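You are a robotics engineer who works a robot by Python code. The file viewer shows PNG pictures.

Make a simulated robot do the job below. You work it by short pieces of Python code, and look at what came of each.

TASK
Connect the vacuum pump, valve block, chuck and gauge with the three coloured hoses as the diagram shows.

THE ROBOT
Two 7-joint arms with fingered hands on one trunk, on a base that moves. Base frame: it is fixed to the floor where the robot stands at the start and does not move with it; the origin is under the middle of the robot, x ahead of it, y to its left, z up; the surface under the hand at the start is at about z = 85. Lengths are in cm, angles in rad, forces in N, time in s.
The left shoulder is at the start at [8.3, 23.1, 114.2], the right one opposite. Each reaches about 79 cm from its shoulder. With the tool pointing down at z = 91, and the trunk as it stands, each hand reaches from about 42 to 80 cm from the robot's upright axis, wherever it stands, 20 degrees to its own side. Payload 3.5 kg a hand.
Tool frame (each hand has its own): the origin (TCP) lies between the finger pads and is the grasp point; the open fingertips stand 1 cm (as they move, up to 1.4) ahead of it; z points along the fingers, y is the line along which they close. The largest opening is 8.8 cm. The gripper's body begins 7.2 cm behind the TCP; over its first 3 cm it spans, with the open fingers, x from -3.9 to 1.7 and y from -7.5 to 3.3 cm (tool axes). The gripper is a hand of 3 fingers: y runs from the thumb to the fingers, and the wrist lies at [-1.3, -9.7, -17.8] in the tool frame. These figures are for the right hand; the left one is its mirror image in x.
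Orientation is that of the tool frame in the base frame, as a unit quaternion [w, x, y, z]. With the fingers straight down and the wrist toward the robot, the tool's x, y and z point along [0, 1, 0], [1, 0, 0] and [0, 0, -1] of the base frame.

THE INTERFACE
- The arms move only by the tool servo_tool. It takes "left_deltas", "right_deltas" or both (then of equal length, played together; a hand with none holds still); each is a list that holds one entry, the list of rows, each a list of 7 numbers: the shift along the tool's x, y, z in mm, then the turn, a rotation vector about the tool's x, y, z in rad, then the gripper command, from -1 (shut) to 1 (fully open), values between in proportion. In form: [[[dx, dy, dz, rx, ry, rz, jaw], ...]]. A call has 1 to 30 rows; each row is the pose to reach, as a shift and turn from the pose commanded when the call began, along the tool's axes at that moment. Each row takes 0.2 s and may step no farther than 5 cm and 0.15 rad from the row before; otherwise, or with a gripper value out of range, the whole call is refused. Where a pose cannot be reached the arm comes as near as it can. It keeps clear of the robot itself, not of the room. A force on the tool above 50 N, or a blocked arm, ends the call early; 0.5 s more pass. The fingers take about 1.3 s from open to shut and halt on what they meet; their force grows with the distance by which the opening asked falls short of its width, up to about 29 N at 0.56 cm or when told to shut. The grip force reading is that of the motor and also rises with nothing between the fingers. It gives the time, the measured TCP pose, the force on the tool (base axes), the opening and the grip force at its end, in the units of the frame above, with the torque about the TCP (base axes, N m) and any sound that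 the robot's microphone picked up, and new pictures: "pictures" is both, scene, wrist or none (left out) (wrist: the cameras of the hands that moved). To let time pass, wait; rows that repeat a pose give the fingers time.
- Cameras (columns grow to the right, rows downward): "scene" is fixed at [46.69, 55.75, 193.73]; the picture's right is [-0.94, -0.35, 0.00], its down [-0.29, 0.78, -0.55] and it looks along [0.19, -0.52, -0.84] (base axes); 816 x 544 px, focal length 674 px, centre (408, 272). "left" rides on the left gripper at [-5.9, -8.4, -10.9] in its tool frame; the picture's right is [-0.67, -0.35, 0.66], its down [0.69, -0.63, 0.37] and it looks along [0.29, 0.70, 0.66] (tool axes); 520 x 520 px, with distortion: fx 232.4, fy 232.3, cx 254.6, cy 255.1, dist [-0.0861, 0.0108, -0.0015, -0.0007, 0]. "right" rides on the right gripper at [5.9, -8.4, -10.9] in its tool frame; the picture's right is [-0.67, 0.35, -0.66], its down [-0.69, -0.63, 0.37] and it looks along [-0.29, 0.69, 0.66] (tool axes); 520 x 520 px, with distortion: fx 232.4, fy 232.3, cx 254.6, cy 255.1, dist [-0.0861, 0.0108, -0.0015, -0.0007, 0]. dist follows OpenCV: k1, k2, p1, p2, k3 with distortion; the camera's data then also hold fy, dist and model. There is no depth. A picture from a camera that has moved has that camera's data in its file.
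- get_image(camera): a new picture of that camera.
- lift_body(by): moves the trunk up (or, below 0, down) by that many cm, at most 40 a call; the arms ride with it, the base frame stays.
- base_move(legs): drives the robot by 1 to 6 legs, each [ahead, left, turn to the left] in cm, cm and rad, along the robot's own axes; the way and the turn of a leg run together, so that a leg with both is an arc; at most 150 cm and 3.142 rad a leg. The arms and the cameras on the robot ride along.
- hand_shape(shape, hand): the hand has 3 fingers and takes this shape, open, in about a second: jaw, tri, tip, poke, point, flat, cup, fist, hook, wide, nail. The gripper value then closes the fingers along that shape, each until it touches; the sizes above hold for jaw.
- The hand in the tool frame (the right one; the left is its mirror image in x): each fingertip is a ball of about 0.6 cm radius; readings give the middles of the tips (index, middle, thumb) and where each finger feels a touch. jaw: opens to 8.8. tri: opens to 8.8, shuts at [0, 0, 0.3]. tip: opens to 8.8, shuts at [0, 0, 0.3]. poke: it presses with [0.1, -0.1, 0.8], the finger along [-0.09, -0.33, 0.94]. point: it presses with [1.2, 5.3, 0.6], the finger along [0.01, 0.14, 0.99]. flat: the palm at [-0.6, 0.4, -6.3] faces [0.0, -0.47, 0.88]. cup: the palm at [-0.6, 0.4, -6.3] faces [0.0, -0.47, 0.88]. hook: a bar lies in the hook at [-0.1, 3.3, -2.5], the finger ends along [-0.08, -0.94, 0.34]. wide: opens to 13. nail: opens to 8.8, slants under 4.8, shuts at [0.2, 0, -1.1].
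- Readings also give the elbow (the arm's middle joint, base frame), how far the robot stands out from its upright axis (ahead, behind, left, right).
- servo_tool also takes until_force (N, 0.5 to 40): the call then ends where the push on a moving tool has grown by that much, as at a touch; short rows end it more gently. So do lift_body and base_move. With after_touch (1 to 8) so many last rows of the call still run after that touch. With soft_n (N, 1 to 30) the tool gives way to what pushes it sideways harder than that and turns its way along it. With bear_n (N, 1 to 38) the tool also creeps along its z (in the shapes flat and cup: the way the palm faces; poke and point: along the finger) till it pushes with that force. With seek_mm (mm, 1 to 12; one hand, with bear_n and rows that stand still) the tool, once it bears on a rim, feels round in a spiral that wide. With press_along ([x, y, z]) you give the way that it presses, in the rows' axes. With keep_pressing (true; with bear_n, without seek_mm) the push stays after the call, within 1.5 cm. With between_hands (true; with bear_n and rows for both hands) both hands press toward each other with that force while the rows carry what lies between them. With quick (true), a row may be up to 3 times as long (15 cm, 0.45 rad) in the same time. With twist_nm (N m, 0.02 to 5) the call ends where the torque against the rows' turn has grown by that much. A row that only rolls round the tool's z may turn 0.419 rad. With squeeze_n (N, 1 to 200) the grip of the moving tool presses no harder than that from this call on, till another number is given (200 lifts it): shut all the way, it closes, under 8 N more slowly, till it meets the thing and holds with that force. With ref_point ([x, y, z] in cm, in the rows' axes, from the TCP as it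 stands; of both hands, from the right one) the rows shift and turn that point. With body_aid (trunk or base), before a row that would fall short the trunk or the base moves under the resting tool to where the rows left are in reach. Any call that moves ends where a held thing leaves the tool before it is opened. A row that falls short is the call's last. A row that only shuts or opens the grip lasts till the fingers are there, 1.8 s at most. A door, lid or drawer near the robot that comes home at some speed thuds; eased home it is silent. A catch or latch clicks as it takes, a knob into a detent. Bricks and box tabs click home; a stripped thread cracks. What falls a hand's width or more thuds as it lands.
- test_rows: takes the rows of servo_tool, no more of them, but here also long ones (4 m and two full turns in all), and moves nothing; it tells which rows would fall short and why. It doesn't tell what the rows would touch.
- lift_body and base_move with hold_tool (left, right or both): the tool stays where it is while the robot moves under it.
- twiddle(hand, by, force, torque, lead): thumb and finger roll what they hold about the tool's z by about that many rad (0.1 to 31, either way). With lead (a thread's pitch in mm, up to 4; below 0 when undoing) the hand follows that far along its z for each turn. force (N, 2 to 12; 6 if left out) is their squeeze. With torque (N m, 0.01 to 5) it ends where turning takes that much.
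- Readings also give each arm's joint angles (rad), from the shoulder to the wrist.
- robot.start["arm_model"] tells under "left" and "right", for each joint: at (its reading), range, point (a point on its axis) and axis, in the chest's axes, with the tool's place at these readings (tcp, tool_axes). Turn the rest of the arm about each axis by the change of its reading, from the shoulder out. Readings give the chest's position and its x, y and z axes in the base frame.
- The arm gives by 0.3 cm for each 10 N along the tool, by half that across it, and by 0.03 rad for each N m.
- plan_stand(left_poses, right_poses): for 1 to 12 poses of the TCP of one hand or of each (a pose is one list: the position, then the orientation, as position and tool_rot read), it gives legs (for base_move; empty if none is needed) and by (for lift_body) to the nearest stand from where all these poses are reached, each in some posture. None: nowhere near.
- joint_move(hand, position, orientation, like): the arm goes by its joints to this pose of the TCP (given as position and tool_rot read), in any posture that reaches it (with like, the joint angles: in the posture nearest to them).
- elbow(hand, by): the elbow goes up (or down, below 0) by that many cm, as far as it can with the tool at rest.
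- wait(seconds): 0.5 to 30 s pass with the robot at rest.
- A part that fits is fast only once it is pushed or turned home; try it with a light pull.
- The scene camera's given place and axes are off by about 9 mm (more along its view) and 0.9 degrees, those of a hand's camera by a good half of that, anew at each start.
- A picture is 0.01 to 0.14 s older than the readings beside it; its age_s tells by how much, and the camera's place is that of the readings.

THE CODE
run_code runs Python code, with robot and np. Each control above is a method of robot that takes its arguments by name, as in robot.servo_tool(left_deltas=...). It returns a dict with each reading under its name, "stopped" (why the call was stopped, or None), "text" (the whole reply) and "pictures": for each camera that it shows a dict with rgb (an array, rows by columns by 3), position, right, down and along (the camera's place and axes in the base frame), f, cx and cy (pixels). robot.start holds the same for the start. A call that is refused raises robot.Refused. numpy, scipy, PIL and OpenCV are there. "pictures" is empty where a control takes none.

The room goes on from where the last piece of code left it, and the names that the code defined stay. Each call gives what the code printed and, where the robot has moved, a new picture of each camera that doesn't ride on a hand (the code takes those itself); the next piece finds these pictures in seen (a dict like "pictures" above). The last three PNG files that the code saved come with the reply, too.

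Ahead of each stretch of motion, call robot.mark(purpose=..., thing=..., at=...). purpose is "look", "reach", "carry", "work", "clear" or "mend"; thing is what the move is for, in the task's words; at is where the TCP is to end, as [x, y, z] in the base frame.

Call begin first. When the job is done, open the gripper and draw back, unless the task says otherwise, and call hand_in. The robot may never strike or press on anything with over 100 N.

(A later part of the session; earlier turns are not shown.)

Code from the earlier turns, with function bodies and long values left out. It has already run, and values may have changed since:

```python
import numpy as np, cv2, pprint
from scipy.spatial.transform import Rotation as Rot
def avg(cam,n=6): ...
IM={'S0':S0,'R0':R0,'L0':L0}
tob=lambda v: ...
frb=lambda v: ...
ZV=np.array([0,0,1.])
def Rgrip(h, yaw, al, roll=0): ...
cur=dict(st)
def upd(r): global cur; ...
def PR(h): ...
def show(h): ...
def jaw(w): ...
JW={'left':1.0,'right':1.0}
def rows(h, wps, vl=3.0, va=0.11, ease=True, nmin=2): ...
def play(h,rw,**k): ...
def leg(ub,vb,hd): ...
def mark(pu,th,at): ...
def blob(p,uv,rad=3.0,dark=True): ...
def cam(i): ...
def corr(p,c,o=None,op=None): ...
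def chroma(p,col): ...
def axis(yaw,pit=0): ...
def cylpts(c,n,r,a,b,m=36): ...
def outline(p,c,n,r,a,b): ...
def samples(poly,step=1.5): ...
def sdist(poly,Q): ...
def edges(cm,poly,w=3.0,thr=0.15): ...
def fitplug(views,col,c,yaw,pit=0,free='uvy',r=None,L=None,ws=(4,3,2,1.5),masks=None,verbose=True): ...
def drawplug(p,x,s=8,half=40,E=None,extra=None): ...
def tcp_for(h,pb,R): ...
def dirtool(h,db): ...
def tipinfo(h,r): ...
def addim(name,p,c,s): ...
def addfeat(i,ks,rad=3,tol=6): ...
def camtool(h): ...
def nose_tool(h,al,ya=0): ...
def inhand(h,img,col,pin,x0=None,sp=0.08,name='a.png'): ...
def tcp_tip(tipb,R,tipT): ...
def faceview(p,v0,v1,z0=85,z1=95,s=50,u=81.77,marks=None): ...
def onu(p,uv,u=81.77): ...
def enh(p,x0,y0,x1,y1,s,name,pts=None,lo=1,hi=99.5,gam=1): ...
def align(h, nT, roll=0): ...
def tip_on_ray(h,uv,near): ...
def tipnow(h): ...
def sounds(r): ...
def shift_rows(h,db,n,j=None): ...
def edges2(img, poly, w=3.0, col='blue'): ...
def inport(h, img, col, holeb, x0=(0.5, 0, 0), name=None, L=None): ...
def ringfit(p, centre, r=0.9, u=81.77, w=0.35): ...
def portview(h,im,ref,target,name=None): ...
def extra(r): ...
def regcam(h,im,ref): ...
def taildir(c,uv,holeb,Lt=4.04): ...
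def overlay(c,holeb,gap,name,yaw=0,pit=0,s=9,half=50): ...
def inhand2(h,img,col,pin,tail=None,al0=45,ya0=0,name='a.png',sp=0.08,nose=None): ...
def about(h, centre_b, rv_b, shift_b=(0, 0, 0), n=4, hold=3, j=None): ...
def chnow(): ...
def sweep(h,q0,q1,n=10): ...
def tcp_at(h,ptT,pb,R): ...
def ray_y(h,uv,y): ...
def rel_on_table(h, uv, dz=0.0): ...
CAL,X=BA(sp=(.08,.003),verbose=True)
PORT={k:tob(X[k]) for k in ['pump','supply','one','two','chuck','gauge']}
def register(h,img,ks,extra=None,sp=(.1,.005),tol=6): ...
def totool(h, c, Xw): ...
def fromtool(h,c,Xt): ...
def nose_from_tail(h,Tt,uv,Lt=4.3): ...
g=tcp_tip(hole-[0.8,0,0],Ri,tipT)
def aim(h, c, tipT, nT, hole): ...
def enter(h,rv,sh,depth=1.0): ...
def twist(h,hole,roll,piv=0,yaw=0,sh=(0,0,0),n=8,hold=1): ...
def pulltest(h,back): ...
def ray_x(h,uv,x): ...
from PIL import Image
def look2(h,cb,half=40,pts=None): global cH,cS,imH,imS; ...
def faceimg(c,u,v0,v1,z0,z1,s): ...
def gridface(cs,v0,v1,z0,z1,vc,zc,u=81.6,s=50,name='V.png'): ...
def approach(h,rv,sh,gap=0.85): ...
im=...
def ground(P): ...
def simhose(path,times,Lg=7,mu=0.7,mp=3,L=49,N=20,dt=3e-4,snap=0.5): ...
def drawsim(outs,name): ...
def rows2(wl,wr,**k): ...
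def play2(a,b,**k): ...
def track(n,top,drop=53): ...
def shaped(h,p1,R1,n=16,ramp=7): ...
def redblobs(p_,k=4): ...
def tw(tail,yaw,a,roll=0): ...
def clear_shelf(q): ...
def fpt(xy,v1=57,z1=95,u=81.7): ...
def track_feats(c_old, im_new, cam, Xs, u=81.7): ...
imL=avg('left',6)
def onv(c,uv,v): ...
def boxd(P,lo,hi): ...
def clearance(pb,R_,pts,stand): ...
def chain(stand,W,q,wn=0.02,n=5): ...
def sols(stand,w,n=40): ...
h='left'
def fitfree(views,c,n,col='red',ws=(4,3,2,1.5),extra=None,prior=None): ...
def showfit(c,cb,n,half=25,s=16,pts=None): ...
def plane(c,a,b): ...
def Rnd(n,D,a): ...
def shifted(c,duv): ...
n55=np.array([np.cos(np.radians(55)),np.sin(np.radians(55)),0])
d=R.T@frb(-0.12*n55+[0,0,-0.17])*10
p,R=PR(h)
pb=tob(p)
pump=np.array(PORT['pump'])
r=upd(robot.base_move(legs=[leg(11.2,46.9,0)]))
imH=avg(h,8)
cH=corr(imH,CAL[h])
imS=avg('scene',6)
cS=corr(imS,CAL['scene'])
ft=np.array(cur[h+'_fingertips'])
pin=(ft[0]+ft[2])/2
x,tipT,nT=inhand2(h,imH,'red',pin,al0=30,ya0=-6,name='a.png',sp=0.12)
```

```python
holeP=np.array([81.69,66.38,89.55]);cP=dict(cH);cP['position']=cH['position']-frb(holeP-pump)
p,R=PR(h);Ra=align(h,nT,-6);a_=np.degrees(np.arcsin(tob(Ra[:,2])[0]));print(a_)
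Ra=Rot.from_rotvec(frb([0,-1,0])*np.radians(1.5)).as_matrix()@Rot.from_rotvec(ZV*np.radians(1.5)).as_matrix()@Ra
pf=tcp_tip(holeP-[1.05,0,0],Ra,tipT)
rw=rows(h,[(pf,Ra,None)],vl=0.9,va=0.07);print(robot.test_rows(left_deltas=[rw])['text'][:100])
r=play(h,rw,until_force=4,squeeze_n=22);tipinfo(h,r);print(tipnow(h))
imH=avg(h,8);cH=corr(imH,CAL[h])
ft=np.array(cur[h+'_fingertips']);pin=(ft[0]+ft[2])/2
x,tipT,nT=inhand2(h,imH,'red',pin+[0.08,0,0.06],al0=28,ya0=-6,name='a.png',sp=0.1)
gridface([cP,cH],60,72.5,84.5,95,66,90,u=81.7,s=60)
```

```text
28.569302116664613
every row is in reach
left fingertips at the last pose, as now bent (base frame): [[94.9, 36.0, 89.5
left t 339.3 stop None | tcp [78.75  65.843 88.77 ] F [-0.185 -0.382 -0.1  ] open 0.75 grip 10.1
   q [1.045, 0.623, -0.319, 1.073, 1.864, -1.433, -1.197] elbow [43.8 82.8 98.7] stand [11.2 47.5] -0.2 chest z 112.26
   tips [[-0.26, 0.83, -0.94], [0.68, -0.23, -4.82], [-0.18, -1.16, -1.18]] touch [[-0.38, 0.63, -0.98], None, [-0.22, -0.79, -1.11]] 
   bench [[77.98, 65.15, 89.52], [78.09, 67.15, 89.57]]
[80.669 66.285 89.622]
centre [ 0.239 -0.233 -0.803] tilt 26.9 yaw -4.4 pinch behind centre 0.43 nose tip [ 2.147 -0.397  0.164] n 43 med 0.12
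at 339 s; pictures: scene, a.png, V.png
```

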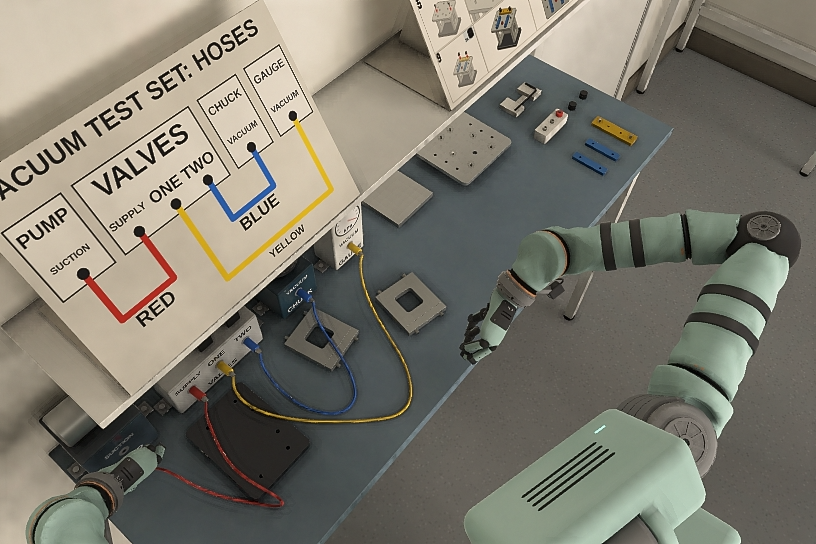

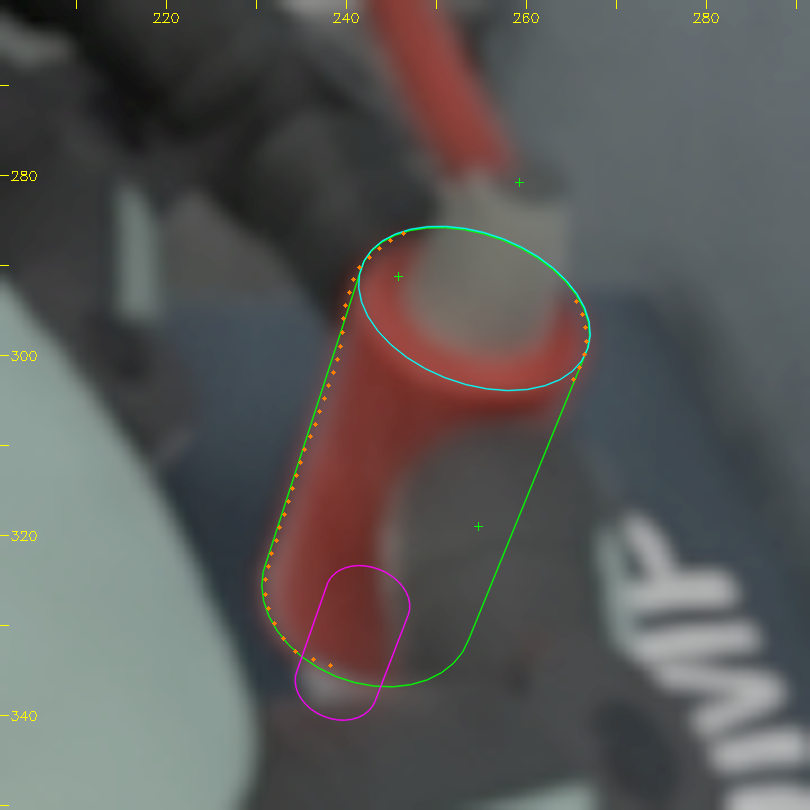

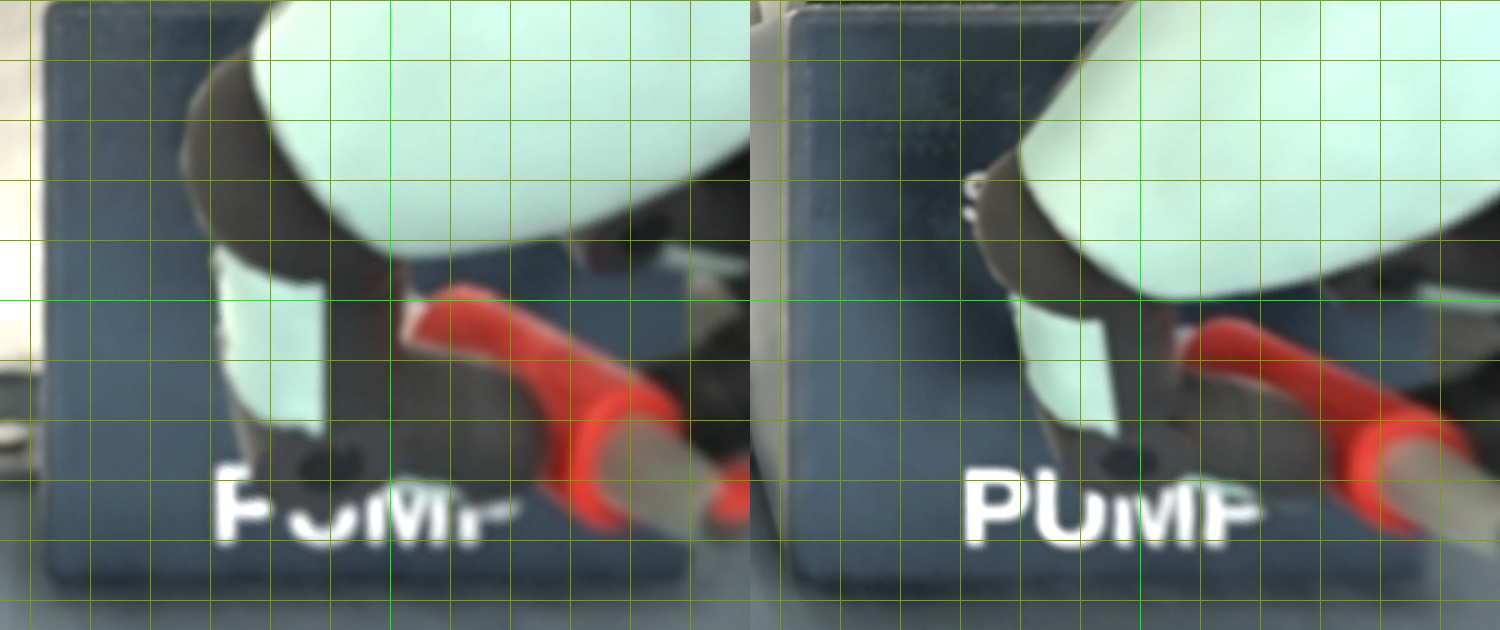

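```python
x,tipT,nT=inhand2(h,imH,'red',pin+[0.08,0,0.06],tail=np.array([258.8,280.8]),al0=27,ya0=-4,name='a.png',sp=0.1,nose=np.array([238.7,335.3]))
holeP=np.array([81.75,66.35,89.49])
rv,sh=aim(h,cH,tipT,nT,holeP)
rv[1]*=0.6
r=enter(h,rv,sh)
cP2=cH;imH=avg(h,6);cH=corr(imH,CAL[h])
FP=[frb(np.array([81.7,72.5-a/60,95-b/60])) for a,b in [(240,500),(320,520),(410,525),(60,560)]]
cP2r=dict(cP2);cP2r['position']=cP2['position']-frb(holeP-pump)*[1,1,1]
ex=track_feats(cP2r,imH,h,FP);c5=register(h,imH,[],extra=ex)
overlay(c5,pump,0.6,'b.png');print('nose',tob(fromtool(h,c5,tipT)),'tail',tob(fromtool(h,c5,tipT-4.3*nT)))
gridface([cP2r,c5],60,72.5,84.5,95,66,90,u=81.7,s=60)
```

```text
centre [ 0.229 -0.221 -0.809] tilt 27.5 yaw -3.2 pinch behind centre 0.42 nose tip [ 2.128 -0.34   0.182] n 44 med 0.16
   turn [-0.   3.1  1.3] to hole [ 0.96  0.45 -0.16]
left t 341.5 stop stopped in row 8 (left hand): the force on the tool changed by as much as was asked; the commanded pose now lies on the row's line, as far along as the tool got | tcp [79.978 66.3   88.58 ] F [ 0.127  2.69  -0.6  ] open 0.72 grip 17.9
   q [1.103, 0.602, -0.323, 0.955, 1.874, -1.45, -1.218] elbow [ 44.4  81.9 100.1] stand [11.2 47.5] -0.2 chest z 112.24
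   tips [[-0.54, 0.74, -1.05], [0.68, -0.23, -4.82], [-0.18, -1.16, -1.18]] touch [[-0.36, 0.45, -0.97], None, [-0.19, -0.74, -0.97]] 
   bench [[78.96, 65.69, 89.3], [79.32, 67.59, 89.4]]
   tip [81.947 66.607 89.42 ] None
   reg 4 [-0.039 -0.014  0.317  0.002 -0.001  0.001] 0.25
nose [82.046 66.414 89.479] tail [77.747 66.43  89.377]
at 341 s; pictures: scene, a.png, b.png, V.png
```

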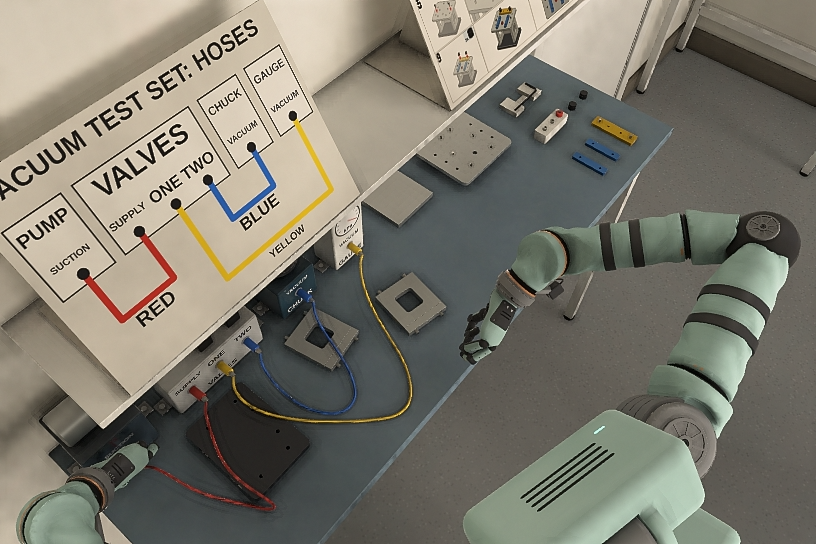

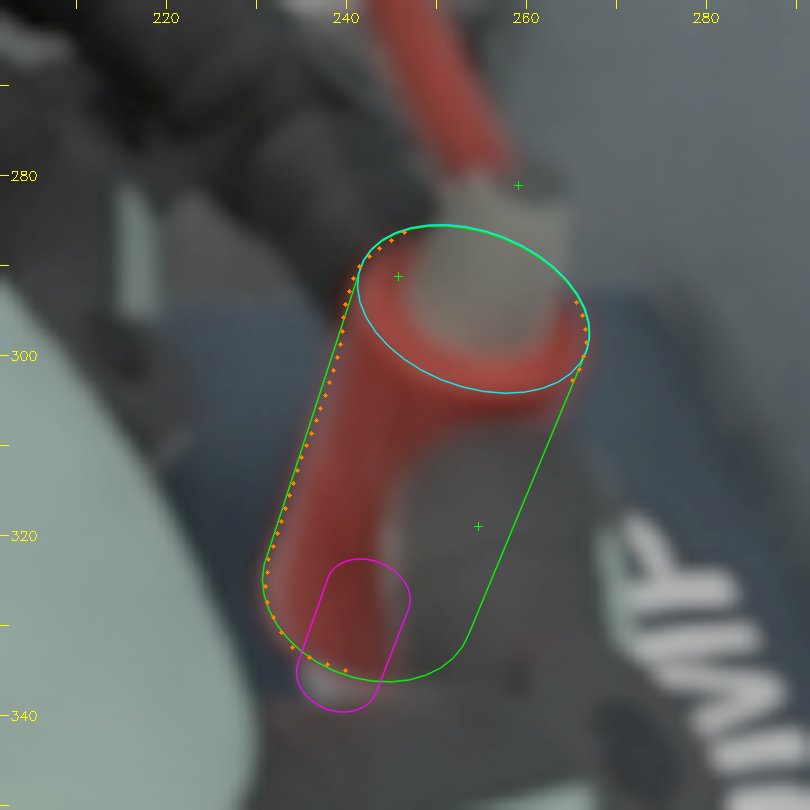

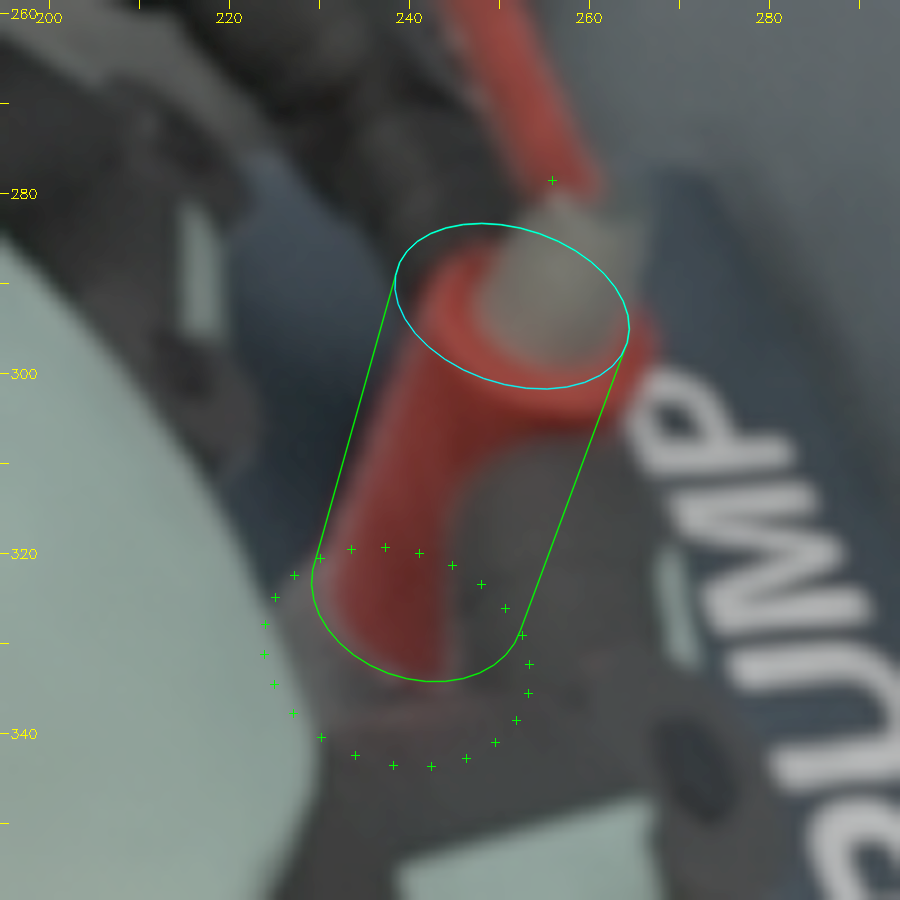

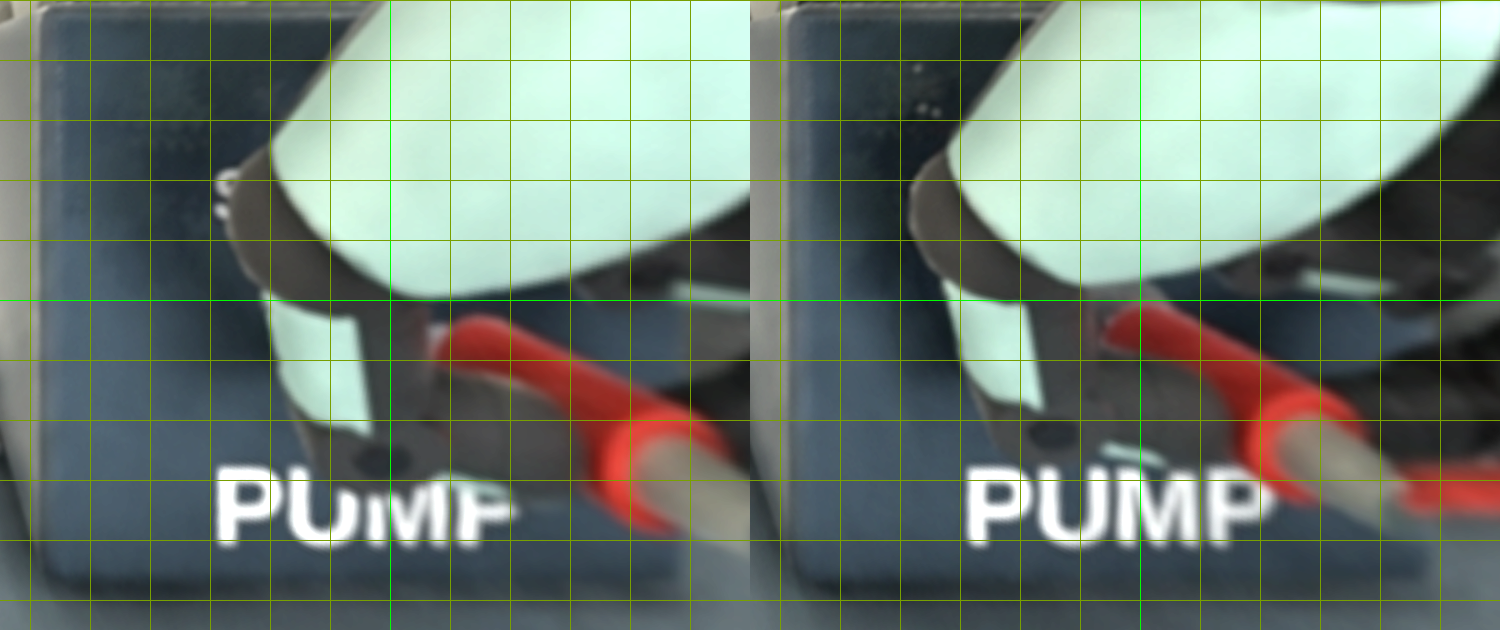

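```python
hp=np.array([81.59,66.54,89.49])
rw=twist(h,hp,25,piv=6,yaw=0,sh=(0,-0.08,0.15));t=robot.test_rows(left_deltas=[rw])['text'];print(t[:100])
mark('work','red hose',tob(PR(h)[0])+[0.6,0,0])
r=play(h,rw,bear_n=18,press_along=dirtool(h,[1,0,0]),squeeze_n=24);tipinfo(h,r);print(r.get('heard'),tipnow(h),tob(r[h+'_ft_force']))
c5o=c5;imH=avg(h,6);cH=corr(imH,CAL[h])
FP=[frb(np.array([81.7,72.5-a/60,95-b/60])) for a,b in [(240,500),(320,520),(410,525),(480,520),(60,560)]]
ex=track_feats(c5o,imH,h,FP);c5=register(h,imH,[],extra=ex)
overlay(c5,pump,0.05 if r.get('heard') else 0.45,'b.png');
```

```text
end wrist [ 71.6  71.2 106.7] camera [69.5 73.3 97. ]
every row is in reach
left fingertips at the last pose, as now bent (base frame): [[96.1, 36.2, 89.1
left t 343.7 stop None | tcp [80.716 66.461 88.67 ] F [-14.68    0.525  -4.8  ] open 0.7 grip 24.4
   q [1.176, 0.614, -0.527, 1.089, 1.532, -1.461, -1.068] elbow [ 45.4  81.3 101.9] stand [11.2 47.5] -0.2 chest z 112.21
   tips [[-0.29, 0.87, -1.02], [0.68, -0.23, -4.82], [-0.53, -1.09, -1.22]] touch [[-0.19, 0.61, -0.92], None, [-0.41, -0.68, -1.01]] 
   bench [[79.85, 65.47, 89.04], [79.65, 67.32, 89.71]]
None [82.586 66.329 89.749] [-14.68    0.525  -4.8  ]
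   reg 5 [-0.104 -0.134 -0.164  0.002 -0.002  0.   ] 1.4
at 344 s; pictures: scene, b.png
```

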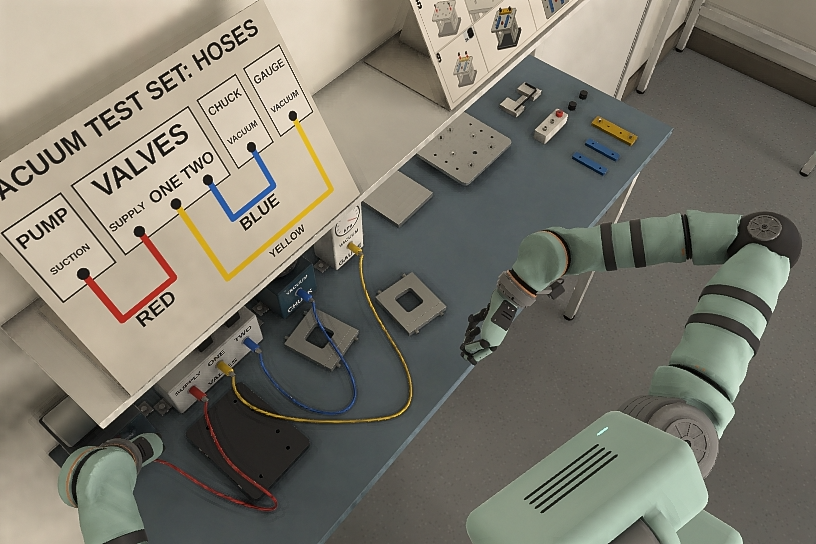

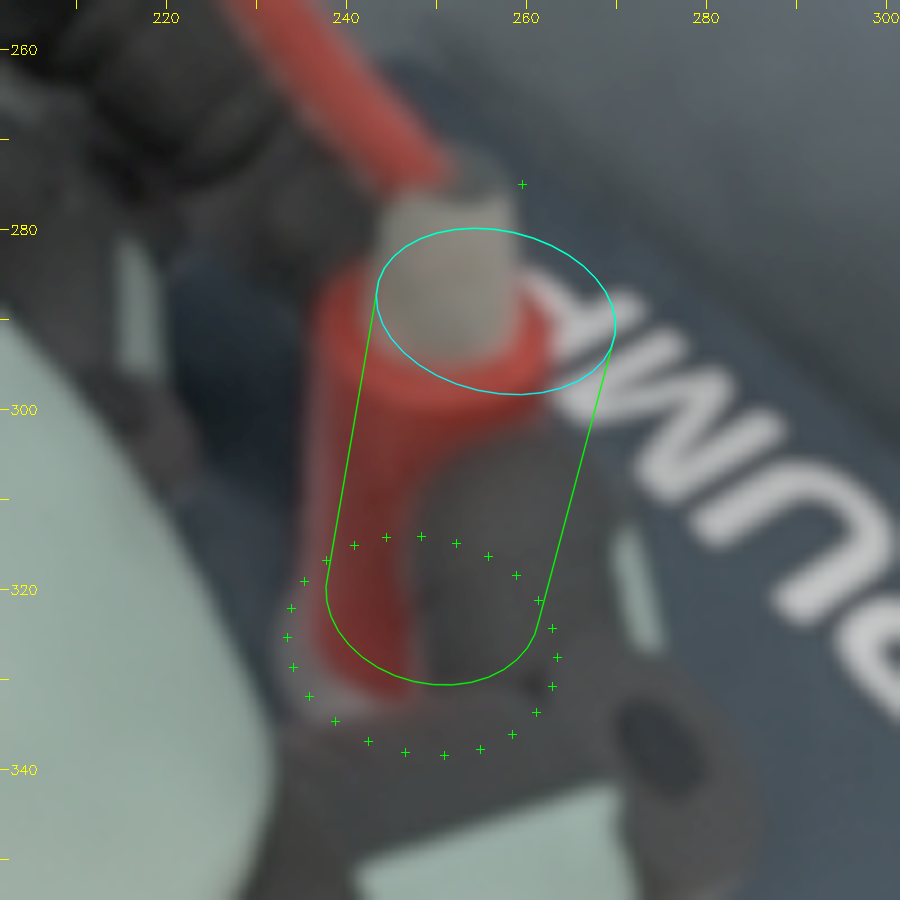

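```python
ft=np.array(cur[h+'_fingertips']);pin=(ft[0]+ft[2])/2
x,tipT2,nT2=inhand2(h,imH,'red',pin+[0.08,0,0.06],tail=np.array([252.0,275.0]),al0=40,ya0=-4,name='a.png',sp=0.1)
print('nose',tob(fromtool(h,c5,tipT2)),'tail',tob(fromtool(h,c5,tipT2-4.3*nT2)),'pin',tob(fromtool(h,c5,pin)),'pin reading',tob(PR(h)[0]+PR(h)[1]@pin))
aim(h,c5,tipT2,nT2,pump)
gridface([c5o,c5],60,72.5,84.5,95,66,90,u=81.7,s=60)
```

```text
centre [ 0.021 -0.116 -0.918] tilt 38.0 yaw -7.3 pinch behind centre 0.36 nose tip [ 1.698 -0.387  0.391] n 44 med 0.12
nose [82.175 66.406 89.697] tail [77.891 66.065 89.842] pin [79.569 66.284 89.702] pin reading [79.75  66.396 89.374]
   turn [ 0.  -1.9 -4.5] to hole [-0.49 -0.06 -0.15]
at 344 s; pictures: a.png, V.png
```

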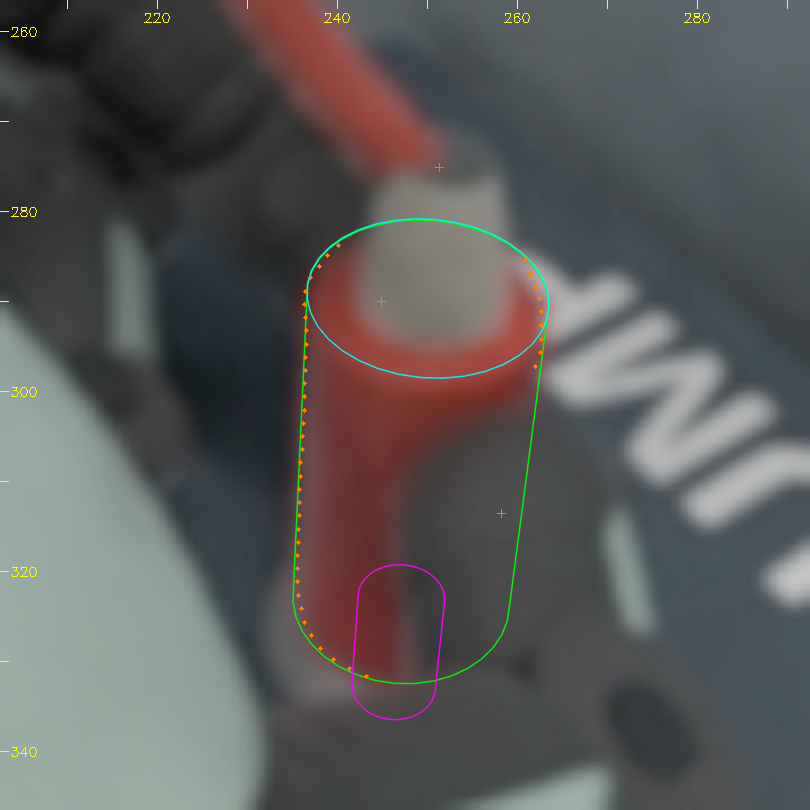

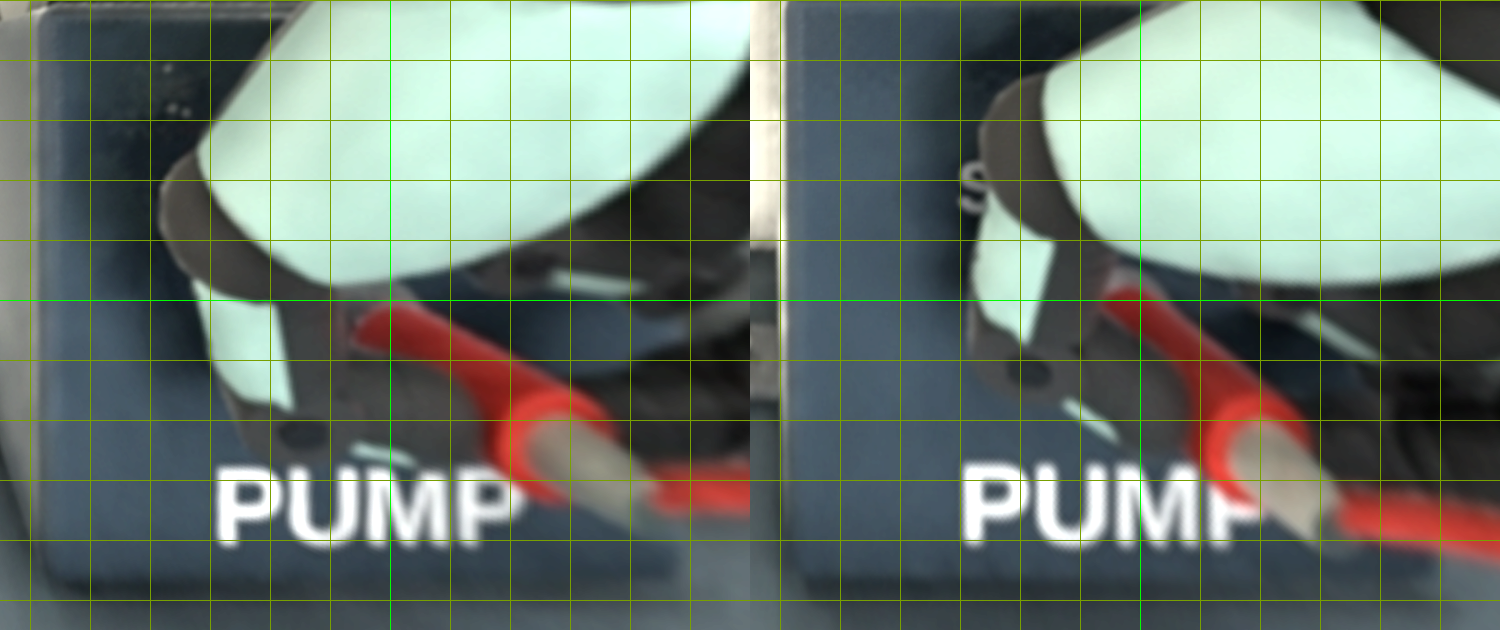

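```python
hp=np.array([81.7,66.47,89.32])
mark('mend','red hose',tob(PR(h)[0])+[0.4,0.15,-0.1])
rw=twist(h,hp,-18,piv=0,yaw=-2.5,sh=(0,0.08,-0.1),n=7,hold=1)
r=play(h,rw,bear_n=18,press_along=dirtool(h,[1,0,0]));tipinfo(h,r);print(r.get('heard'))
imH=avg(h,6);cH=corr(imH,CAL[h]);ex=track_feats(c5o,imH,h,FP);c5=register(h,imH,[],extra=ex)
overlay(c5,pump,0.05 if r.get('heard') else 0.45,'b.png');
ft=np.array(cur[h+'_fingertips']);pin=(ft[0]+ft[2])/2
x,tipT2,nT2=inhand2(h,imH,'red',pin+[0.08,0,0.06],al0=35,ya0=-4,name='a.png',sp=0.1)
print('nose',tob(fromtool(h,c5,tipT2)),'tail',tob(fromtool(h,c5,tipT2-4.3*nT2)),'pin',tob(fromtool(h,c5,pin)))
```

```text
end wrist [ 72.5  76.7 104. ] camera [70.5 75.8 94.2]
left t 345.5 stop None | tcp [80.915 66.254 88.71 ] F [-15.363  -0.558  -5.8  ] open 0.71 grip 23.6
   q [1.108, 0.597, -0.353, 0.986, 1.761, -1.389, -1.307] elbow [ 44.5  81.4 100.1] stand [11.2 47.5] -0.2 chest z 112.26
   tips [[-0.29, 0.87, -1.02], [0.68, -0.23, -4.82], [-0.42, -1.12, -1.31]] touch [[-0.24, 0.66, -0.94], None, [-0.42, -0.69, -1.13]] 
   bench [[80.0, 65.46, 89.35], [79.93, 67.46, 89.56]]
snap
   reg 5 [-0.087 -0.039  0.07   0.002 -0.002  0.001] 0.16
centre [-0.118 -0.147 -1.129] tilt 36.9 yaw -4.4 pinch behind centre 0.11 nose tip [ 1.592 -0.311  0.156] n 45 med 0.26
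nose [82.434 66.336 89.559] tail [78.137 66.445 89.666] pin [80.075 66.392 89.504]
at 346 s; pictures: scene, b.png, a.png
```

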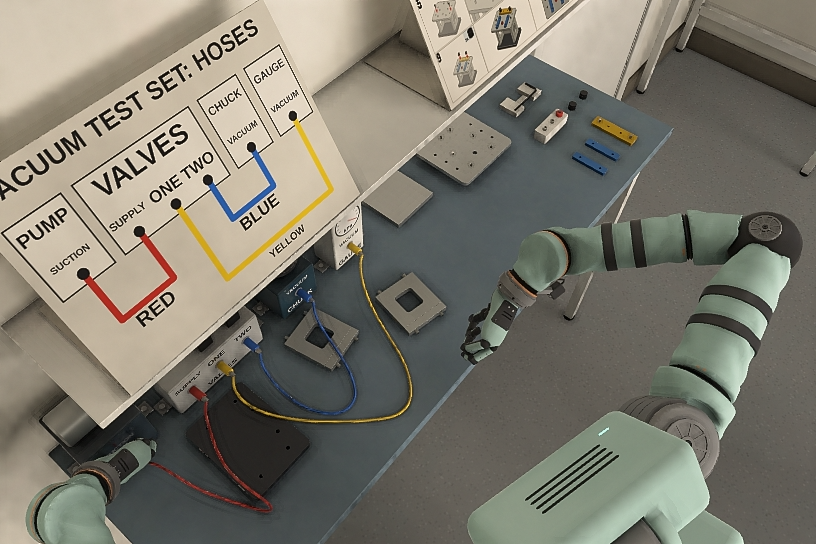

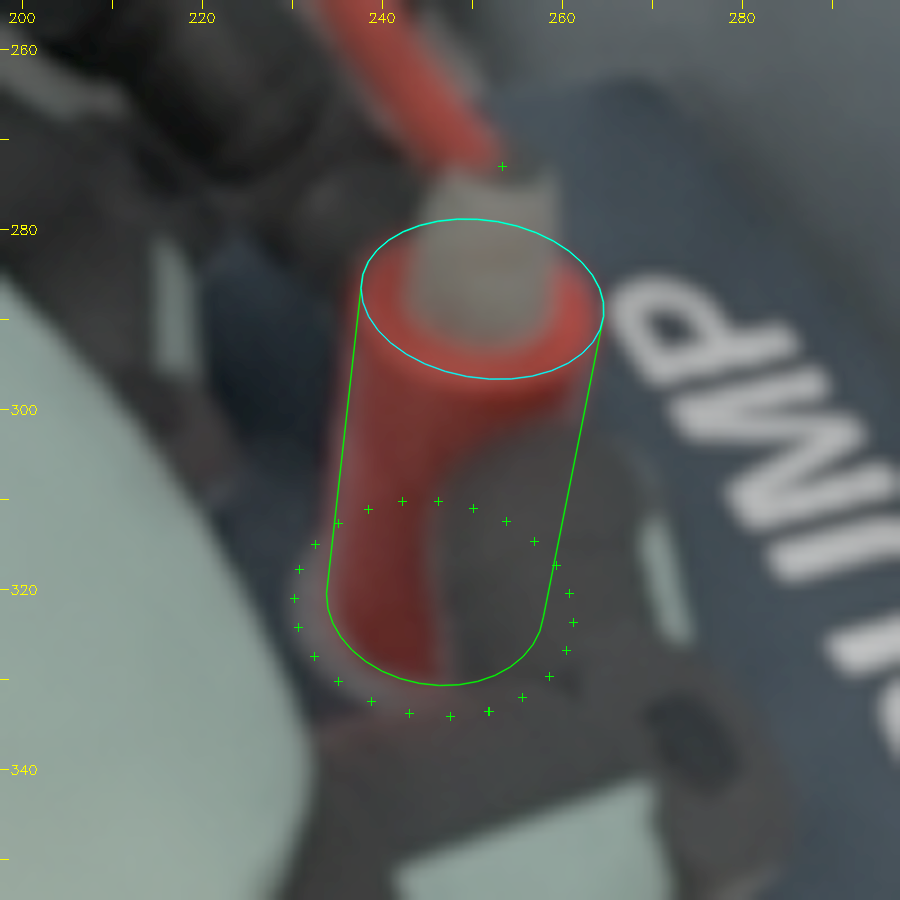

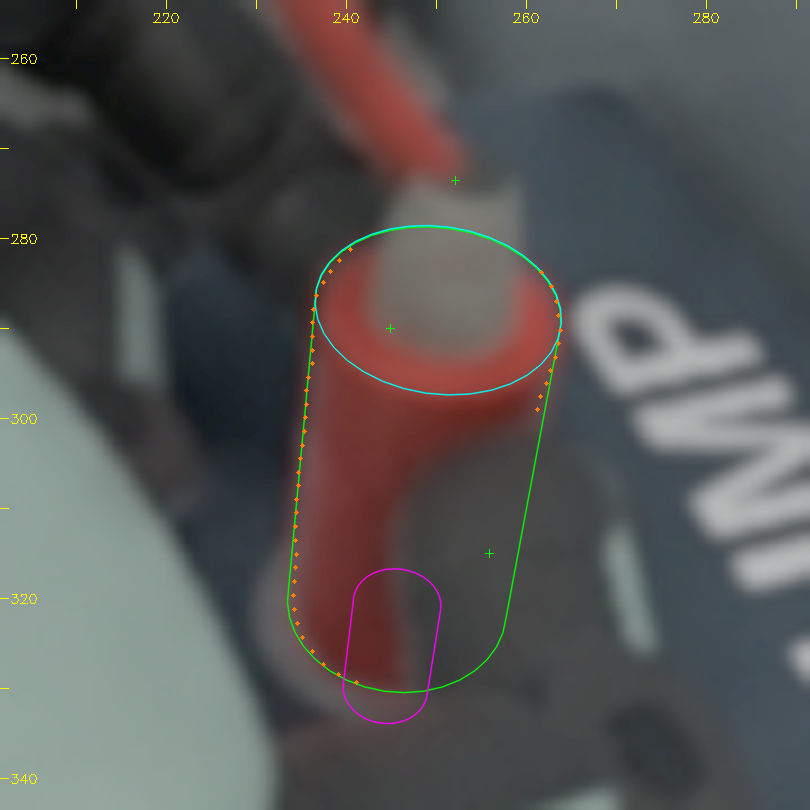

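```python
print(PR('left'))
```

```text
(array([98.14, 36.13, 88.71]), array([[ 0.734, -0.421,  0.533],
       [-0.356, -0.907, -0.225],
       [ 0.578, -0.025, -0.816]]))
at 346 s; pictures: none, as the robot has not moved
```

```python
h='left'
pb=tob(PR(h)[0]); print(pb)
mark('work','red hose',pb+[-1.15,0,0])
pulltest('left',1.15)
imH=avg('left',4); c5=register('left',imH,[],extra=track_feats(c5o,imH,'left',FP)); overlay(c5,pump,0.05,'b.png')
```

```text
[80.915 66.254 88.71 ]
left t 346.6 stop None | tcp [80.74 66.3  88.6 ] F [ 8.596  0.543 -1.7  ] open 0.53 grip 23.6
   q [1.079, 0.616, -0.353, 1.054, 1.758, -1.388, -1.267] elbow [44.2 82.2 99.5] stand [11.2 47.5] -0.2 chest z 112.18
   pull [ 8.062  0.495 -1.51 ] None
   reg 5 [-0.071 -0.023  0.034  0.    -0.003 -0.   ] 0.35
at 347 s; pictures: scene, b.png
```

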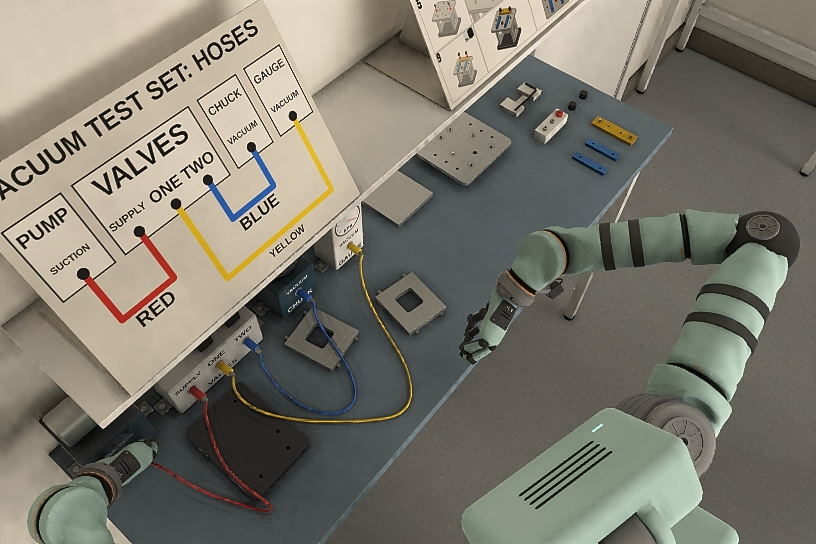

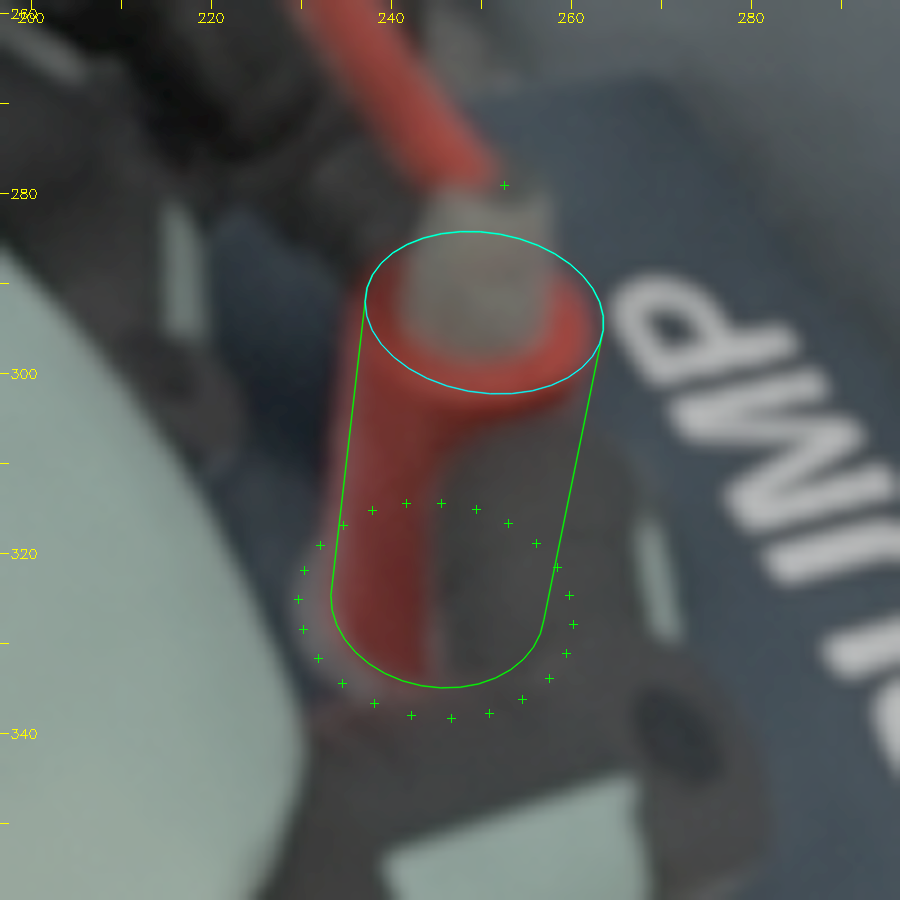

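```python
h='left'
pb=tob(PR(h)[0]); print(pb)
mark('clear','red hose',[57,68,100])
d=np.array(dirtool(h,[1,0,0]))*3
d=[float(x) for x in d]
play(h,[[*d,0,0,0,-1],[*d,0,0,0,float(jaw(2.5))],[*d,0,0,0,float(jaw(2.5))]])
pb=tob(PR(h)[0])
rw=rows(h,[(pb+[-0.9,0,2.2],None,None),(pb+[-6,1,6],None,None),(np.array([57,68,100.]),Rgrip('left',15,38),1.0)])
print(len(rw)); print(robot.test_rows(left_deltas=[rw])['text'])
tipinfo(h) if True else None
from PIL import Image
Image.fromarray(avg('left',2).astype(np.uint8) if not isinstance(avg('left',1),dict) else avg('left',2)['rgb'].astype(np.uint8)).resize((1040,1040)).save('a.png')
```

```text
[80.74 66.3  88.6 ]
left t 348.1 stop None | tcp [80.593 66.481 88.76 ] F [0.374 0.447 1.   ] open 2.67 grip 0.0
   q [1.084, 0.614, -0.353, 1.042, 1.759, -1.389, -1.274] elbow [44.3 82.2 99.8] stand [11.2 47.5] -0.2 chest z 112.3
12
every row is in reach
left fingertips at the last pose, as now bent (base frame): [[75.2, 43.9, 100.8], [74.2, 46.2, 103.6], [75.4, 47.7, 100.8]]
Traceback (most recent call last):
  File "code176", line 10, in <module>
    tipinfo(h) if True else None
    ~~~~~~~^^^
TypeError: tipinfo() missing 1 required positional argument: 'r'
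at 348 s; pictures: scene
```

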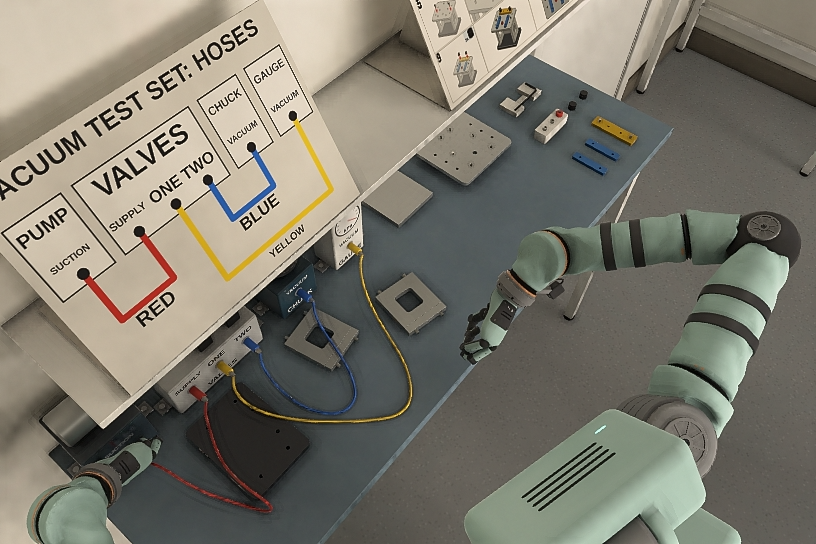

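```python
from PIL import Image
g=robot.get_image('left')
im=g['pictures']['left'] if 'pictures' in g else g
Image.fromarray(im['rgb']).resize((1040,1040),Image.LANCZOS).save('a.png')
```

```text
Traceback (most recent call last):
  File "code177", line 2, in <module>
    g=robot.get_image('left')
TypeError: Robot.__getattr__.<locals>.call() takes 0 positional arguments but 1 was given
at 348 s; pictures: none, as the robot has not moved
```

```python
from PIL import Image
im=avg('left',2)
Image.fromarray(np.clip(im['rgb'],0,255).astype(np.uint8)).resize((1040,1040),Image.LANCZOS).save('a.png')
```

```text
at 348 s; pictures: a.png
```

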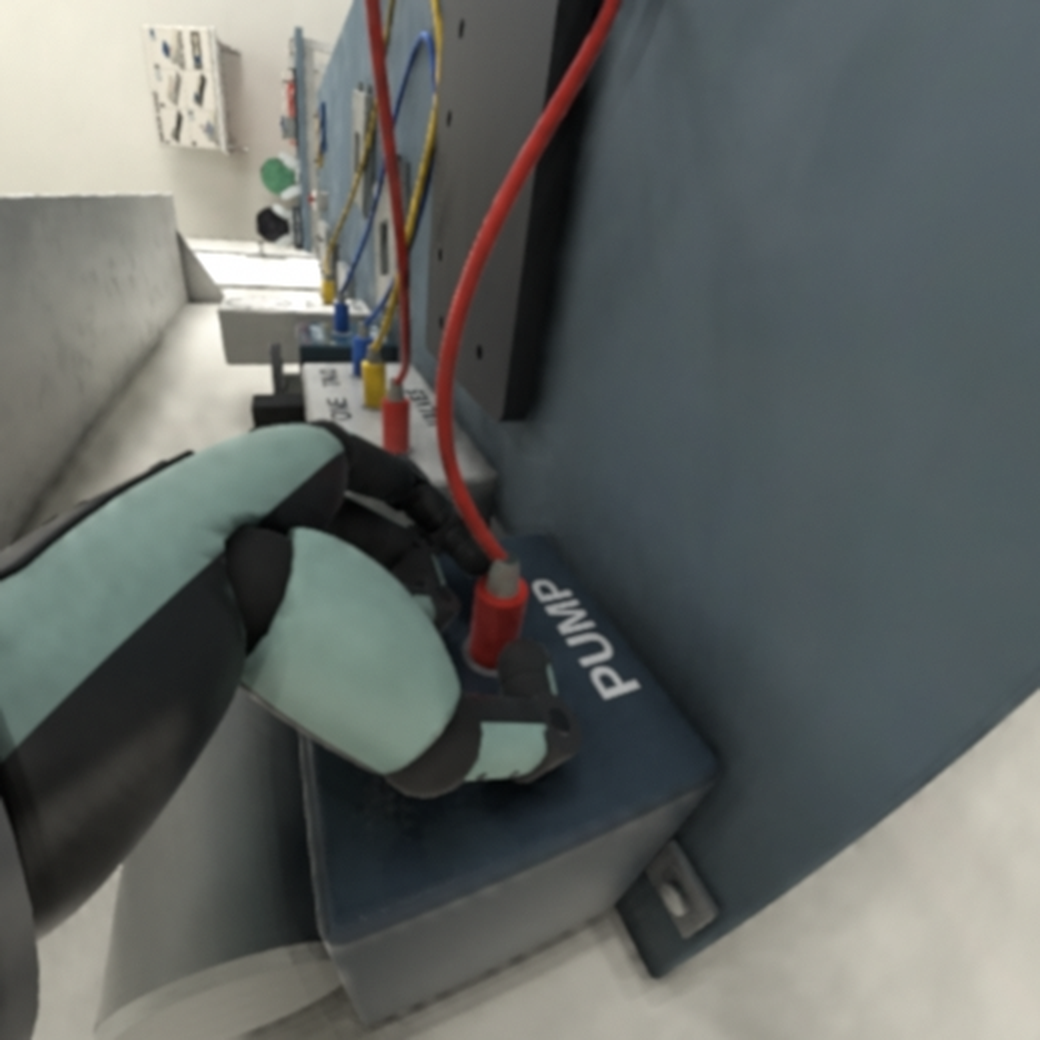

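```python
rr=[[0.,0.,0.,0.,0.,0.,float(JW['right']+(1-JW['right'])*min(1,(i+1)/8))] for i in range(len(rw))]
r=upd(robot.servo_tool(left_deltas=[rw],right_deltas=[rr],pictures='both'));JW['left']=rw[-1][6];JW['right']=1.0
show('left');show('right');print(r['stopped'],r.get('heard'))
Image.fromarray(r['pictures']['left']['rgb']).resize((1040,1040),Image.LANCZOS).save('a.png')
S=avg('scene',4)
Image.fromarray(np.clip(S['rgb'],0,255).astype(np.uint8)).crop((30,200,450,544)).resize((1260,1032),Image.LANCZOS).save('b.png')
Image.fromarray(np.clip(IM['S0']['rgb'],0,255).astype(np.uint8)).save('c.png')
```

```text
left t 351.0 stop None | tcp [ 56.993  68.193 100.04 ] F [ 0.607 -0.531  0.6  ] open 7.81 grip 0.1
   q [0.625, 1.19, -0.155, 2.403, 1.555, -1.419, -0.026] elbow [ 30.7  97.2 103.1] stand [11.2 47.5] -0.2 chest z 112.16
right t 351.0 stop None | tcp [50.955 20.047 96.06 ] F [-0.258  0.44   0.   ] open 8.39 grip 0.2
   q [2.138, 1.925, -2.248, 2.206, -0.764, 0.808, 0.675] elbow [ 22.2  -5.2 121.6] stand [11.2 47.5] -0.2 chest z 112.16
None None
at 354 s; pictures: scene, a.png, b.png, c.png
```

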